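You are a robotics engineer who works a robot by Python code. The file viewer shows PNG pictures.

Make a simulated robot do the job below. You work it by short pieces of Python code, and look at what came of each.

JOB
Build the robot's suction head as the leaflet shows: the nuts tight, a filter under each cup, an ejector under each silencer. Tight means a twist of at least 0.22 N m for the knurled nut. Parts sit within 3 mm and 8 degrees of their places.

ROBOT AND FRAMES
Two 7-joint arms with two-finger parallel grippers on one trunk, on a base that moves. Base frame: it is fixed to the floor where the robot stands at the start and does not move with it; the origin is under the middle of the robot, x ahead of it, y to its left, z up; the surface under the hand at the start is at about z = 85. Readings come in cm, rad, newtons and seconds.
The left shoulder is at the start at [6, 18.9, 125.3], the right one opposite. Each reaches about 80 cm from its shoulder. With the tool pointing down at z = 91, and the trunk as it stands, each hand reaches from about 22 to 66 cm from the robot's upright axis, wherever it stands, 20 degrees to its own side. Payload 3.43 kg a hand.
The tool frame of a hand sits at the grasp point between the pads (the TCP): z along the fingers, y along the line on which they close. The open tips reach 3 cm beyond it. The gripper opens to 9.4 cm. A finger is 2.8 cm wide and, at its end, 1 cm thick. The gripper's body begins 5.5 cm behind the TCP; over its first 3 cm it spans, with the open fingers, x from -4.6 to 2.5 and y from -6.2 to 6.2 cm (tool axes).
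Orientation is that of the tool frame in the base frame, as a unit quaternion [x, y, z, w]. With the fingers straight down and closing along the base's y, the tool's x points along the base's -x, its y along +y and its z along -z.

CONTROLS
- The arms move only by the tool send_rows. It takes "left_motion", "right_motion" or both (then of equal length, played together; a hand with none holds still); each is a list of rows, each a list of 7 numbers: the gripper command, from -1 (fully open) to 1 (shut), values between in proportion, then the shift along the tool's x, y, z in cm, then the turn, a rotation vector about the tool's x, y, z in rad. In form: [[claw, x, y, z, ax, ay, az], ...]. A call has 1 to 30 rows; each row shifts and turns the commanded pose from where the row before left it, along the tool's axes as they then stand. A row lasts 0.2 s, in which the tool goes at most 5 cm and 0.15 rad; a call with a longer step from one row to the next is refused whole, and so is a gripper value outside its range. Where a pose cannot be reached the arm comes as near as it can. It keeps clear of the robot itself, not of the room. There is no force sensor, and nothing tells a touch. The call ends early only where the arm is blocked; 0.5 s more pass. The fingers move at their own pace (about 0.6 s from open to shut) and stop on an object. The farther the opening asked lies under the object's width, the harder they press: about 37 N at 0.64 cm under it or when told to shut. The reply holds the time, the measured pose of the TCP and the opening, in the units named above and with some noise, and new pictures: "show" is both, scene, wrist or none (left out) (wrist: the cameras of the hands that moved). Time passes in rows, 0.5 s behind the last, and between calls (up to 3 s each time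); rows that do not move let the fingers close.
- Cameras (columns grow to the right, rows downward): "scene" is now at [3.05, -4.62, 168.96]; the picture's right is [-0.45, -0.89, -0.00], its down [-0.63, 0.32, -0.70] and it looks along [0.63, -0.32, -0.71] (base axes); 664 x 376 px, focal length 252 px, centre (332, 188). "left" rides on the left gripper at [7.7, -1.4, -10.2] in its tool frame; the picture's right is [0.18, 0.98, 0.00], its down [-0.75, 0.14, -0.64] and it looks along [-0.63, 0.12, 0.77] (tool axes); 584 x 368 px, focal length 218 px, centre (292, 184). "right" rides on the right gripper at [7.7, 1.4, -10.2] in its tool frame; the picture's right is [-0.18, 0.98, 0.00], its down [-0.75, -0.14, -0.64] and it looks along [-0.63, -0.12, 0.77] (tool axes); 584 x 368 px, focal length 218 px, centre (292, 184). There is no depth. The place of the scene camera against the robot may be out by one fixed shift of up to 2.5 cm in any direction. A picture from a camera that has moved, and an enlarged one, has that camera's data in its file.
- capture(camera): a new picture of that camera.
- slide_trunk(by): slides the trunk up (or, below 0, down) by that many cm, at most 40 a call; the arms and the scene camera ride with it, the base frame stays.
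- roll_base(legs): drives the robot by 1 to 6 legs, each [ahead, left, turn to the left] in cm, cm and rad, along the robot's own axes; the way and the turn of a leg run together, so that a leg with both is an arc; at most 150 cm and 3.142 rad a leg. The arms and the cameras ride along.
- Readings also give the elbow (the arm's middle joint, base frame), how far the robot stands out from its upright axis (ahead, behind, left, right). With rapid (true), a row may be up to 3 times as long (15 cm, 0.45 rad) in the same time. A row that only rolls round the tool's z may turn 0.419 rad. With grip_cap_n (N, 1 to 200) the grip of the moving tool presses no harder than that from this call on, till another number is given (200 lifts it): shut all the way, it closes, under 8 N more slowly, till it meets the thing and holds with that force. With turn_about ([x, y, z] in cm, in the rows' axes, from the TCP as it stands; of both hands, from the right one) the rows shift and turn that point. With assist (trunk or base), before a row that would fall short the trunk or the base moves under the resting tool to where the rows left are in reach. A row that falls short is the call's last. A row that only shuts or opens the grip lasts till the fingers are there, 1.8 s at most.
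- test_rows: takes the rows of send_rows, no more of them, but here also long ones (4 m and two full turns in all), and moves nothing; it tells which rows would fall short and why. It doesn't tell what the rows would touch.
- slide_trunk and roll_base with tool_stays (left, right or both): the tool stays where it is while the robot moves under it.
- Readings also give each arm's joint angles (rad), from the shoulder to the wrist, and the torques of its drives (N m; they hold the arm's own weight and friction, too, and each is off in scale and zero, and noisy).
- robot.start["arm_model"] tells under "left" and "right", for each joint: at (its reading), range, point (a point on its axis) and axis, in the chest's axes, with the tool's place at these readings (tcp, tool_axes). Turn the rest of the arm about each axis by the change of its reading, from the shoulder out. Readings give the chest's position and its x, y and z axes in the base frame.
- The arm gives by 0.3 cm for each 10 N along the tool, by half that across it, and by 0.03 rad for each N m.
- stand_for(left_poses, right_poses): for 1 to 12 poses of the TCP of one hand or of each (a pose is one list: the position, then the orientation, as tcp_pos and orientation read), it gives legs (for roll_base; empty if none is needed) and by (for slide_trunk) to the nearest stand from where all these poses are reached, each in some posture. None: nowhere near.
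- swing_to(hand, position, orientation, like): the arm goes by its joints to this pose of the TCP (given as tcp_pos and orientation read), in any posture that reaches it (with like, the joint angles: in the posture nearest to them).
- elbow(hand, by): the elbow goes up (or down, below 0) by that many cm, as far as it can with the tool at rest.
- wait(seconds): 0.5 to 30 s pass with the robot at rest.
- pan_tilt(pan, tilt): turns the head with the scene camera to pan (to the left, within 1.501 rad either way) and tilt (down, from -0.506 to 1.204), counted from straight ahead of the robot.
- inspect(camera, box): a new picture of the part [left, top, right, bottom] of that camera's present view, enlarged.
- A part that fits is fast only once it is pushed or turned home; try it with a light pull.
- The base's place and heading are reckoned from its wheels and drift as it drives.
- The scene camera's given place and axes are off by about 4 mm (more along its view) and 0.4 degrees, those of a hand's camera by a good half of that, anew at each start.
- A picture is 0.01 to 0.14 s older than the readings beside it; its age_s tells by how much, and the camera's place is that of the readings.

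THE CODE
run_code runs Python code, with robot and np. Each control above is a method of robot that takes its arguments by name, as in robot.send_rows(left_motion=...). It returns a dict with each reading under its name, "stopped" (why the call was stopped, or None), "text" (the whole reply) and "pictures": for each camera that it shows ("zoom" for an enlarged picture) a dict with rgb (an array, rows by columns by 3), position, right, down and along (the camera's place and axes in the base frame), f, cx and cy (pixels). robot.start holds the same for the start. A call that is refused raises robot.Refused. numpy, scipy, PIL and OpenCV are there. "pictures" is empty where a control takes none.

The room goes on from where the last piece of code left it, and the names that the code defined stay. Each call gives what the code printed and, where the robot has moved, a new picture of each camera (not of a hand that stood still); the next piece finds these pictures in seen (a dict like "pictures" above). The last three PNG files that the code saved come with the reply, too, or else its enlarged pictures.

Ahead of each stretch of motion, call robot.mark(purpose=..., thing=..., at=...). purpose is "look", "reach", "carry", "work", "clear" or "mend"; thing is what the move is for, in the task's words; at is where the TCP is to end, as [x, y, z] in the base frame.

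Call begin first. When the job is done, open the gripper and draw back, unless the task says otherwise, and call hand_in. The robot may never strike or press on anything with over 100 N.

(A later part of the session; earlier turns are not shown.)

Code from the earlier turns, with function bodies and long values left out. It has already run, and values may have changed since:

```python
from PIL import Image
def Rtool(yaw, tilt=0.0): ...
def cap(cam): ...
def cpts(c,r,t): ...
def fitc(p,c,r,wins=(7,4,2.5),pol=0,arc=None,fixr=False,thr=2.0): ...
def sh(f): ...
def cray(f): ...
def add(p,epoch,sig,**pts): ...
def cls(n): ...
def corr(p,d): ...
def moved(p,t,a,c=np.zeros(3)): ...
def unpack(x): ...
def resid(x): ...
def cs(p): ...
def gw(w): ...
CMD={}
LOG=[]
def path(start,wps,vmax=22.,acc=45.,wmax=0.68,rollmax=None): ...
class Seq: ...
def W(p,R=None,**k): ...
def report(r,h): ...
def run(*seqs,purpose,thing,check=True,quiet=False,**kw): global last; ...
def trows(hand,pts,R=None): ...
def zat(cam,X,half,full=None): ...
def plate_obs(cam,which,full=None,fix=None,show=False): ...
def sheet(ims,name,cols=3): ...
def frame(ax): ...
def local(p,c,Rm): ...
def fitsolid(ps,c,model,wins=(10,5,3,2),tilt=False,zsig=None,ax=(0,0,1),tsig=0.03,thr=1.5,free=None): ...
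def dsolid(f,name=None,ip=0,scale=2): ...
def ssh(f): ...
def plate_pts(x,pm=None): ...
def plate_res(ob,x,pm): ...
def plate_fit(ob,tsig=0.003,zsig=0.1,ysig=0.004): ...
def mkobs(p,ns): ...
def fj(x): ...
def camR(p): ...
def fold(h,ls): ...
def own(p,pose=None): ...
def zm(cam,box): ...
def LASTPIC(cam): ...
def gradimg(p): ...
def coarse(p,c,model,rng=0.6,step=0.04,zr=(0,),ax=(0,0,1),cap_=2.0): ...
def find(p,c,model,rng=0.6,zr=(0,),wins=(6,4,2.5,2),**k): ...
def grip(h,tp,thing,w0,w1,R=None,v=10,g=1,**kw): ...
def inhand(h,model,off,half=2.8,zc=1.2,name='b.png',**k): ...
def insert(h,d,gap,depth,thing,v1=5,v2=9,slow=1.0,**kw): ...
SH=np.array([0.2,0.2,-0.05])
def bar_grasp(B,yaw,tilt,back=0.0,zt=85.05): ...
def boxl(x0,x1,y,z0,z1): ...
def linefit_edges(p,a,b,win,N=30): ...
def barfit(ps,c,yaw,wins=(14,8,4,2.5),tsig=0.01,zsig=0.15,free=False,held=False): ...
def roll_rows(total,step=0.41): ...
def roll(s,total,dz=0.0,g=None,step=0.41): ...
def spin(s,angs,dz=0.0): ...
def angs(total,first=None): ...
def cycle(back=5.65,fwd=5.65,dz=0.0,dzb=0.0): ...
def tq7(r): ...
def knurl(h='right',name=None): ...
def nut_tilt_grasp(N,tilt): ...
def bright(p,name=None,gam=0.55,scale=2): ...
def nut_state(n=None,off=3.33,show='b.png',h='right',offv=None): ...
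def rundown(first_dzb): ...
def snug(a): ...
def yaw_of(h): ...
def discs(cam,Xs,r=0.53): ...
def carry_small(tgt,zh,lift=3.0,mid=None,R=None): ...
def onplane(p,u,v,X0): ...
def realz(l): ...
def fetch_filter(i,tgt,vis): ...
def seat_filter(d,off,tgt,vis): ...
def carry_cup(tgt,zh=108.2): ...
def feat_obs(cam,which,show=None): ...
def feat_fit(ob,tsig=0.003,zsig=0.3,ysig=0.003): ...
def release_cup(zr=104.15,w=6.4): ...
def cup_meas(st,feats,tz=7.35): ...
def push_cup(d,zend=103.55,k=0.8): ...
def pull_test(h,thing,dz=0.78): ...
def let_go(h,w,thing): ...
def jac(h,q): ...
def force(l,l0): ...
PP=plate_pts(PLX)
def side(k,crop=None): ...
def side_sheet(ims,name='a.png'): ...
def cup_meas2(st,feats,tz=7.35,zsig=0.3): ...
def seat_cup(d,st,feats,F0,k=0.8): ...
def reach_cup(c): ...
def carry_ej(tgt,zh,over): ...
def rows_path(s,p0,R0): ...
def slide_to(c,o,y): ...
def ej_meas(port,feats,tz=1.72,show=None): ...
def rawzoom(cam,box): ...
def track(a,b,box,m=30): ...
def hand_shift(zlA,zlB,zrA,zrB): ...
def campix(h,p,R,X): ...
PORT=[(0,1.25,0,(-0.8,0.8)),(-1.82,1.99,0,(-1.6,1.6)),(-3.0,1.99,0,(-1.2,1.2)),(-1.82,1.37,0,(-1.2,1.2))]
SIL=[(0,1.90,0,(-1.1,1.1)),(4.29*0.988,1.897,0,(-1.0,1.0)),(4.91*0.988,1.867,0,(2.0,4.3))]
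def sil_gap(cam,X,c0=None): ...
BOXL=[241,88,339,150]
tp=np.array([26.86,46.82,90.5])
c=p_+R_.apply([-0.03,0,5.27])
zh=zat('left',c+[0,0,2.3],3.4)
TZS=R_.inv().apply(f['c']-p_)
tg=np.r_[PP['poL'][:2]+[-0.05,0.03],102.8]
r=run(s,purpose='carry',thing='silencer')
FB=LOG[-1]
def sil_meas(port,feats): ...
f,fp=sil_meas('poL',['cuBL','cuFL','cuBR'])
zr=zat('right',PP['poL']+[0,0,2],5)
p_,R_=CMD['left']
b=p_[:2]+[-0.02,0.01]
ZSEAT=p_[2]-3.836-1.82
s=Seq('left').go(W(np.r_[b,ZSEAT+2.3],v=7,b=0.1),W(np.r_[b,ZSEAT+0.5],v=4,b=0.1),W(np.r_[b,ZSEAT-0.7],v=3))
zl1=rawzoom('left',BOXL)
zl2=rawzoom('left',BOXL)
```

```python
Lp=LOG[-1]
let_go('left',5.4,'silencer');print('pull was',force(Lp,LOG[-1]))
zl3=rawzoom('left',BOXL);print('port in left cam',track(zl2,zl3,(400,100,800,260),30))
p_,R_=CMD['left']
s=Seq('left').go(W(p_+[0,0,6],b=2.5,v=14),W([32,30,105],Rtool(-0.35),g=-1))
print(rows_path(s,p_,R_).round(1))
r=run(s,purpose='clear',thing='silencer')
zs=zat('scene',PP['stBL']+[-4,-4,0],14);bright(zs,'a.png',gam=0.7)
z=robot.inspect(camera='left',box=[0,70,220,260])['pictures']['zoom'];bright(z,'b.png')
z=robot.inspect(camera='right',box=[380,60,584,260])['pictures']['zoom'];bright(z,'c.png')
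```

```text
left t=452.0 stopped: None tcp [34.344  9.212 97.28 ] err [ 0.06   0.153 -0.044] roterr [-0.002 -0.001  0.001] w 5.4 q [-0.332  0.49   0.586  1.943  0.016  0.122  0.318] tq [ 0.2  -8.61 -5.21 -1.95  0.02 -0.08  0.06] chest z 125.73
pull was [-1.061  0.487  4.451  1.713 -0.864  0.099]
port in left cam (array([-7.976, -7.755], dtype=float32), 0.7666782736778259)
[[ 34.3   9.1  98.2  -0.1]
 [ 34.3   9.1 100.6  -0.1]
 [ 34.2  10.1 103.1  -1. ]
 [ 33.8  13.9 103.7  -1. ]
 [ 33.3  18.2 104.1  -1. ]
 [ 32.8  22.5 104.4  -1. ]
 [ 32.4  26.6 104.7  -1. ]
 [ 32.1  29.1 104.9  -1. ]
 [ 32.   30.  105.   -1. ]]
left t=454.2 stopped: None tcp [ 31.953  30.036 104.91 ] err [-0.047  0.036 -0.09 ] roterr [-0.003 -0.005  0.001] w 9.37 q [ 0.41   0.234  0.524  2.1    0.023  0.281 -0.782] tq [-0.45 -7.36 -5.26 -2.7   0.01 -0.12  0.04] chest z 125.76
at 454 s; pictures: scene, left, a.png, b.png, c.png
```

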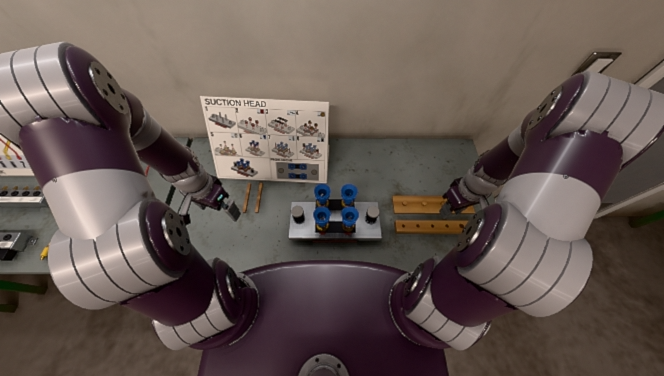

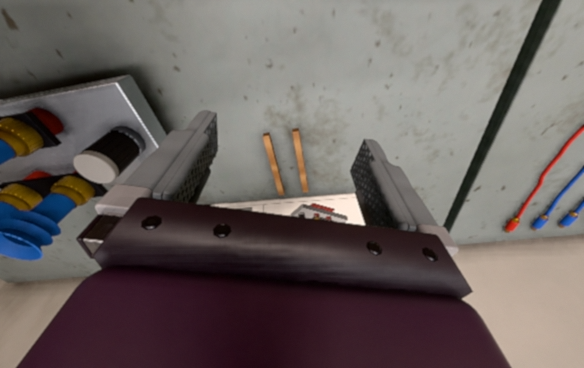

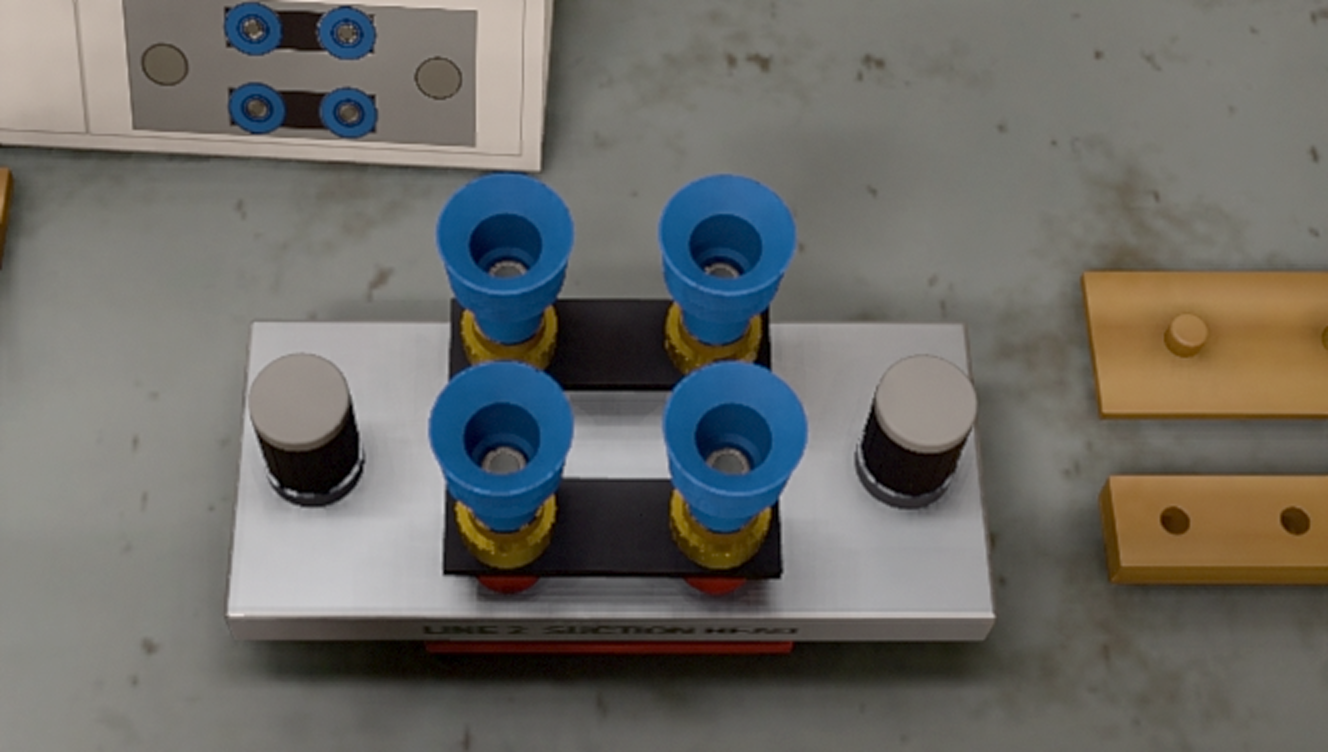

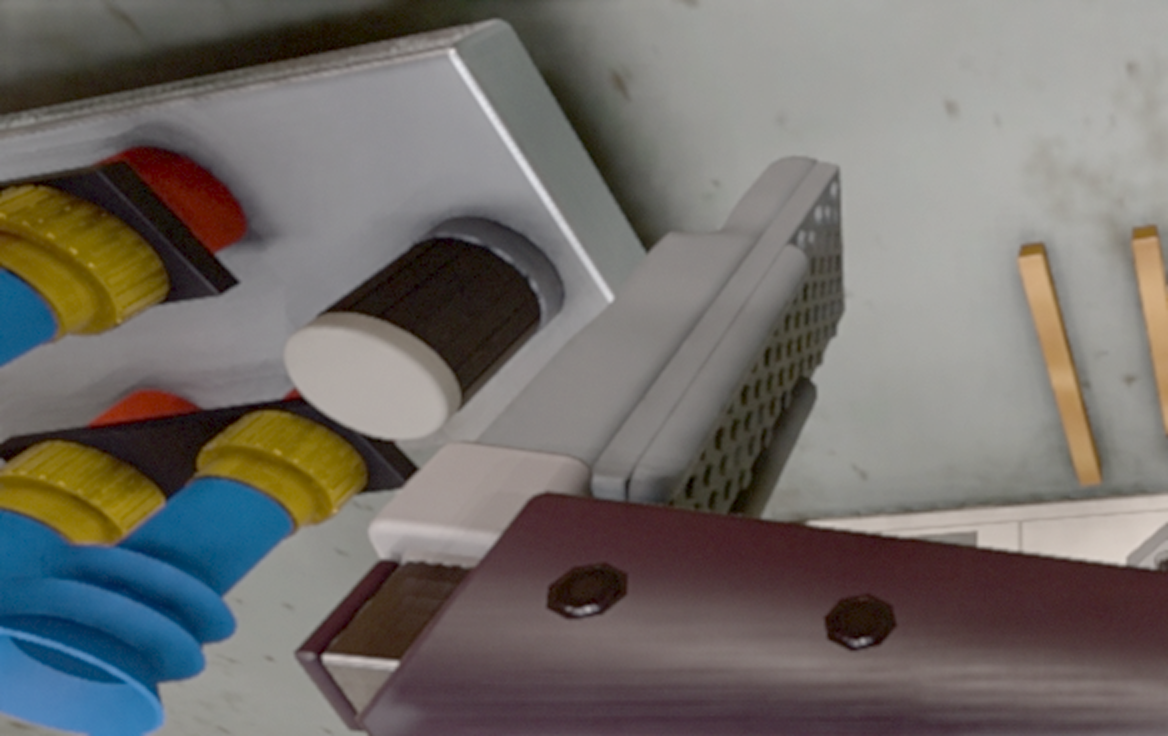

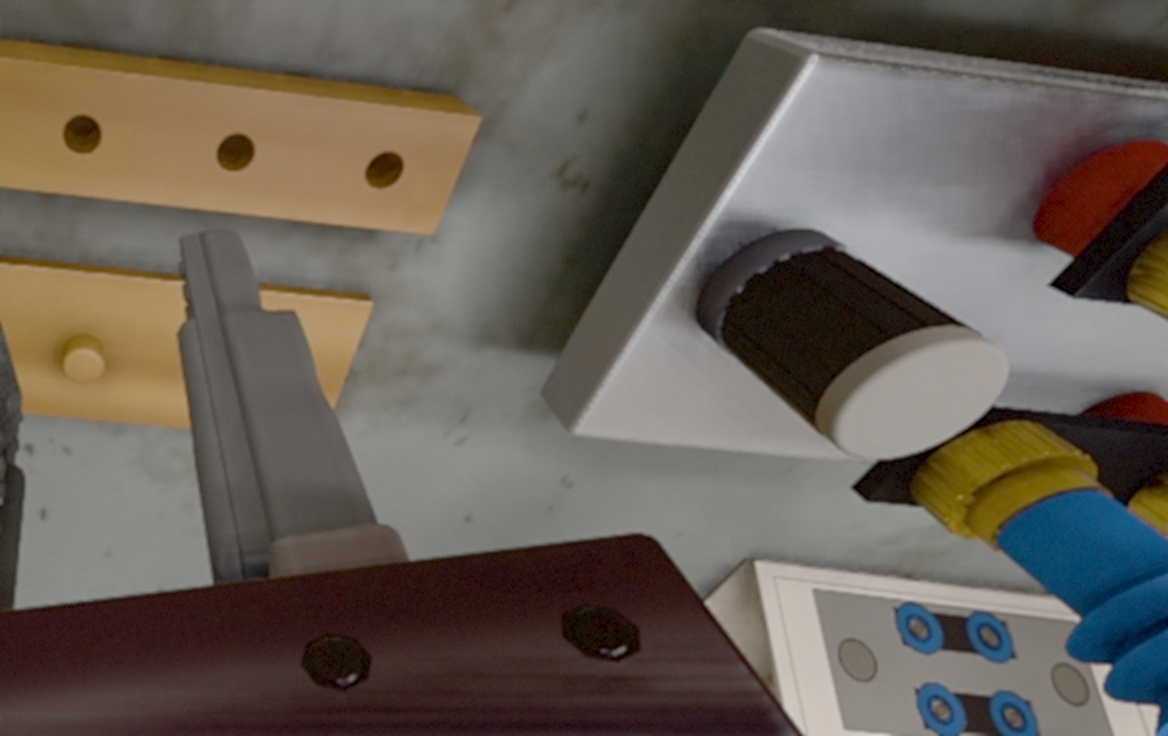

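```python
run(Seq('right').hold(1,g=-1),purpose='clear',thing='suction head',quiet=True)
C={}
for k in ['BL','BR','FL','FR']:
    X=PP['st'+k]+[0,0,-0.17+4.575];z=cs(zat('scene',X,3));c,sc=coarse(z,X-SH,[(0,2.47,0,None)],0.8);ff=fitc(z,c,2.47,wins=(4,2.5,2));C[k]=ff['c']+SH-X;print(k,sh(ff),(C[k])[:2].round(2))
for k in ['poL','poR']:
    X=PP[k]+[0,0,-0.17-1.82+4.85];z=cs(zat('scene',X,3));c,sc=coarse(z,X-SH,[(0,1.87,0,(1.6,4.7))],0.8);ff=fitsolid(z,c,[(0,1.87,0,(1.4,4.9)),(-0.61,1.9,0,(-1.2,1.2))],wins=(4,2.5,2),zsig=0.005);print(k,ssh(ff),(ff['c']+SH-X)[:2].round(2))
for cam,k in (('left','poL'),('right','poR')):
    z=zat(cam,PP[k]+[0,0,0.3],4);X=PP[k]+([0.05,0.2,-0.2] if cam=='left' else [-0.2,0,0.15])+np.array([0,0,-1.82])
    f=find(z,X,SIL+[(0,1.99,0,(-1,1)),(-1.18,1.99,0,(-1,1))],rng=0.5,wins=(3,2),zsig=0.1,tilt=True,tsig=0.1);print(k,ssh(f))
pic=cap('scene');bright(pic,'a.png',gam=0.8)
z=robot.inspect(camera='scene',box=[150,130,530,290])['pictures']['zoom'];bright(z,'b.png',gam=0.8)
```

```text
Traceback (most recent call last):
  File "code173", line 4, in <module>
    X=PP['st'+k]+[0,0,-0.17+4.575];z=cs(zat('scene',X,3));c,sc=coarse(z,X-SH,[(0,2.47,0,None)],0.8);ff=fitc(z,c,2.47,wins=(4,2.5,2));C[k]=ff['c']+SH-X;print(k,sh(ff),(C[k])[:2].round(2))
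                                     ~~^^^^^^^^^^^^^^^^^^
  File "code20", line 8, in cs
    q=corr(p,C[p['cam']])
             ~^^^^^^^^^^
KeyError: 'scene'
at 455 s; pictures: scene, right, 1095_zoom.png
```

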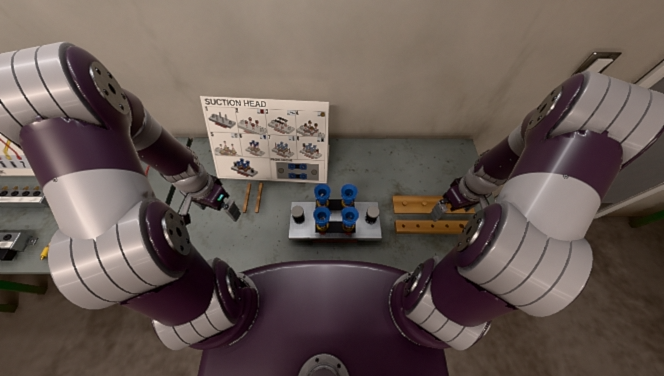

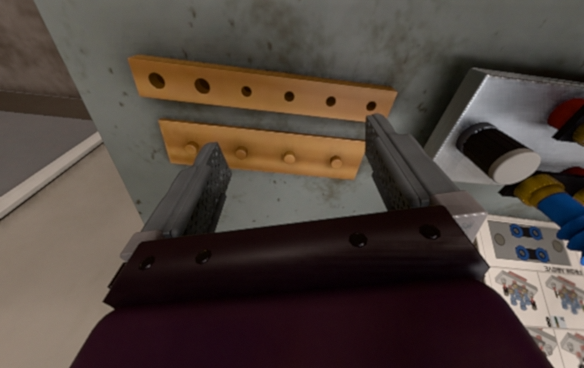

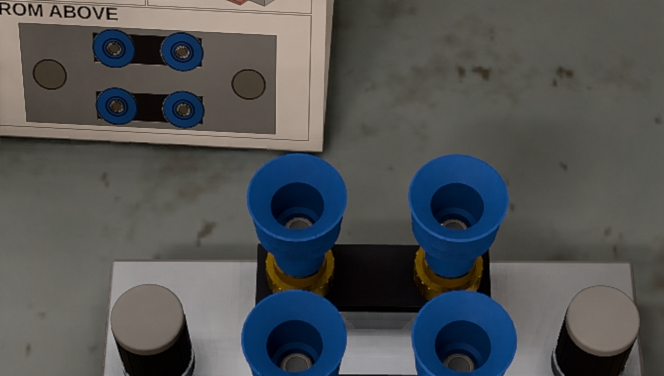

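```python
z=zat('scene',PP['stBL']+[-4,-4,0],14)
res_={}
X=PP['stBL']+[0,0,4.4];c,sc=coarse(z,X,[(0,2.47,0,None)],2.0,step=0.06);off=c-X;print(off,sc)
for k in ['BL','BR','FL','FR']:
    X=PP['st'+k]+[0,0,4.4];c,sc=coarse(z,X+off,[(0,2.47,0,None)],0.5);ff=fitc(z,c,2.47,wins=(3,2,1.5));res_[k]=(ff['c']-X)[:2];print(k,sh(ff))
for k in ['poL','poR']:
    X=PP[k]+[0,0,-0.17-1.82+4.85];md=[(0,1.87,0,(1.4,4.9)),(-0.61,1.9,0,(-1.2,1.2))];c,sc=coarse(z,X+off,md,0.6);ff=fitsolid(z,c,md,wins=(3,2,1.5),zsig=0.005);res_[k]=(ff['c']-X)[:2];print(k,ssh(ff))
m=np.mean(list(res_.values()),axis=0);print({k:(v-m).round(2).tolist() for k,v in res_.items()})
zz=robot.inspect(camera='scene',box=[150,120,530,300])['pictures']['zoom'];bright(zz,'b.png',gam=0.8)
print(robot.wait(seconds=0.5)['text'][:400])
```

```text
[-0.5   1.72  0.  ] 0.9987036105375833
BL [ 37.602   2.906 102.85 ] r=2.426 rms=0.42 n=67
BR [ 37.566  -4.947 102.85 ] r=2.428 rms=0.36 n=70
FL [ 30.198   2.876 102.85 ] r=2.463 rms=0.50 n=66
FR [ 30.17   -4.909 102.85 ] r=2.462 rms=0.41 n=65
poL [33.971 10.672 96.91 ] axis [0. 0. 1.] 35/36:0.27 22/23:0.49
poR [ 33.911 -12.533  96.91 ] axis [-0. -0.  1.] 41/41:0.38 27/28:0.40
{'BL': [-0.11, -0.1], 'BR': [-0.13, 0.05], 'FL': [0.09, -0.14], 'FR': [0.07, 0.07], 'poL': [0.04, -0.14], 'poR': [0.03, 0.26]}
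time_s: 455.5
left_tcp_pos: [57.81, -7.66, 104.89]
left_orientation: [0.506, 0.862, -0.001, 0.003]
left_grip_width: 9.37
left_joint angles: [0.408, 0.234, 0.524, 2.1, 0.01, 0.279, -0.77]
left_joint torques: [0.06, -7.36, -5.27, -3.0, 0.04, -0.03, 0.09]
left_elbow: [47.34, -4.45, 150.76]
right_tcp_pos: [14.98, -57.91, 103.76]
right_orientation: [0.204, 0.979, -0.001, 0.001]
right_grip_width: 9.41
r
at 456 s; pictures: scene, b.png
```

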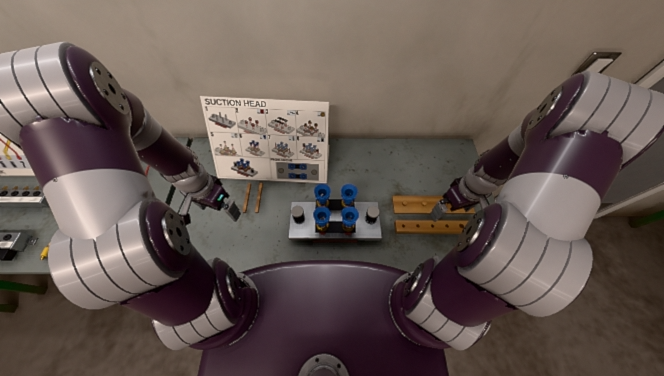

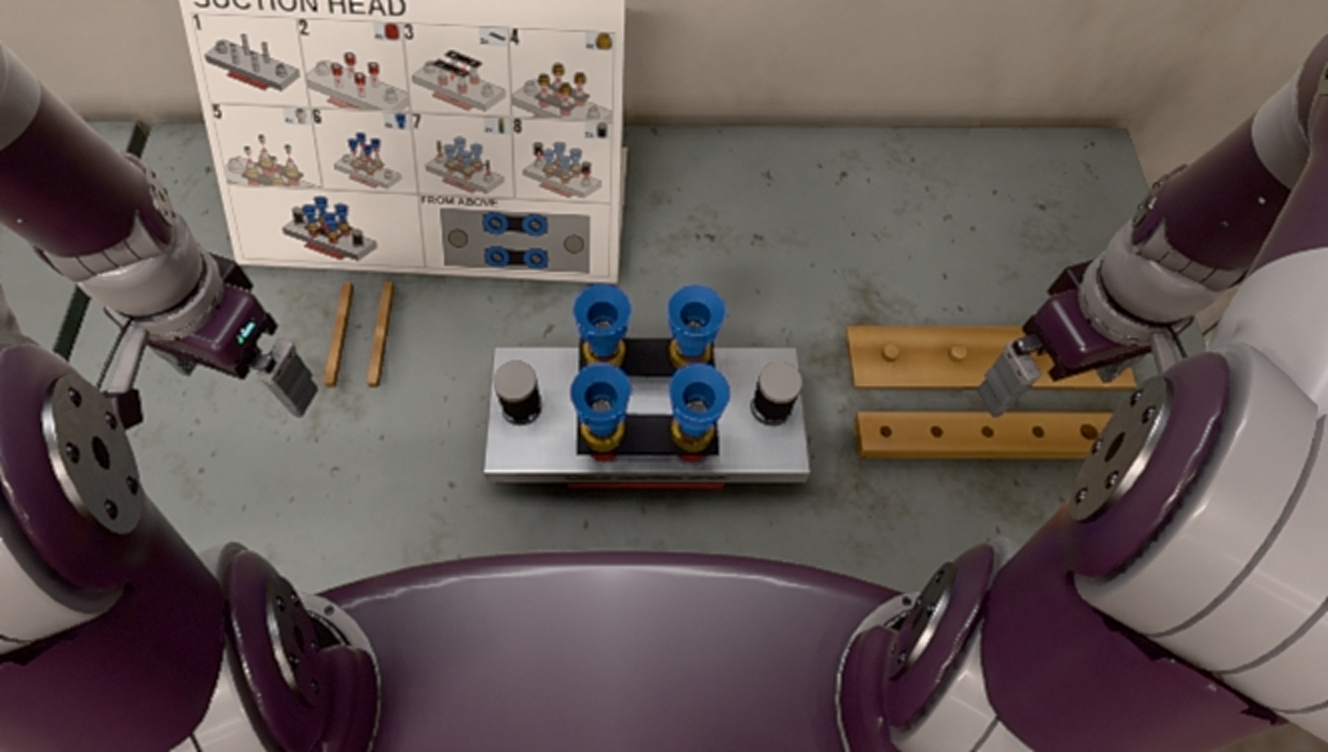

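Request:
hand_in()

```text
Handed in.
```

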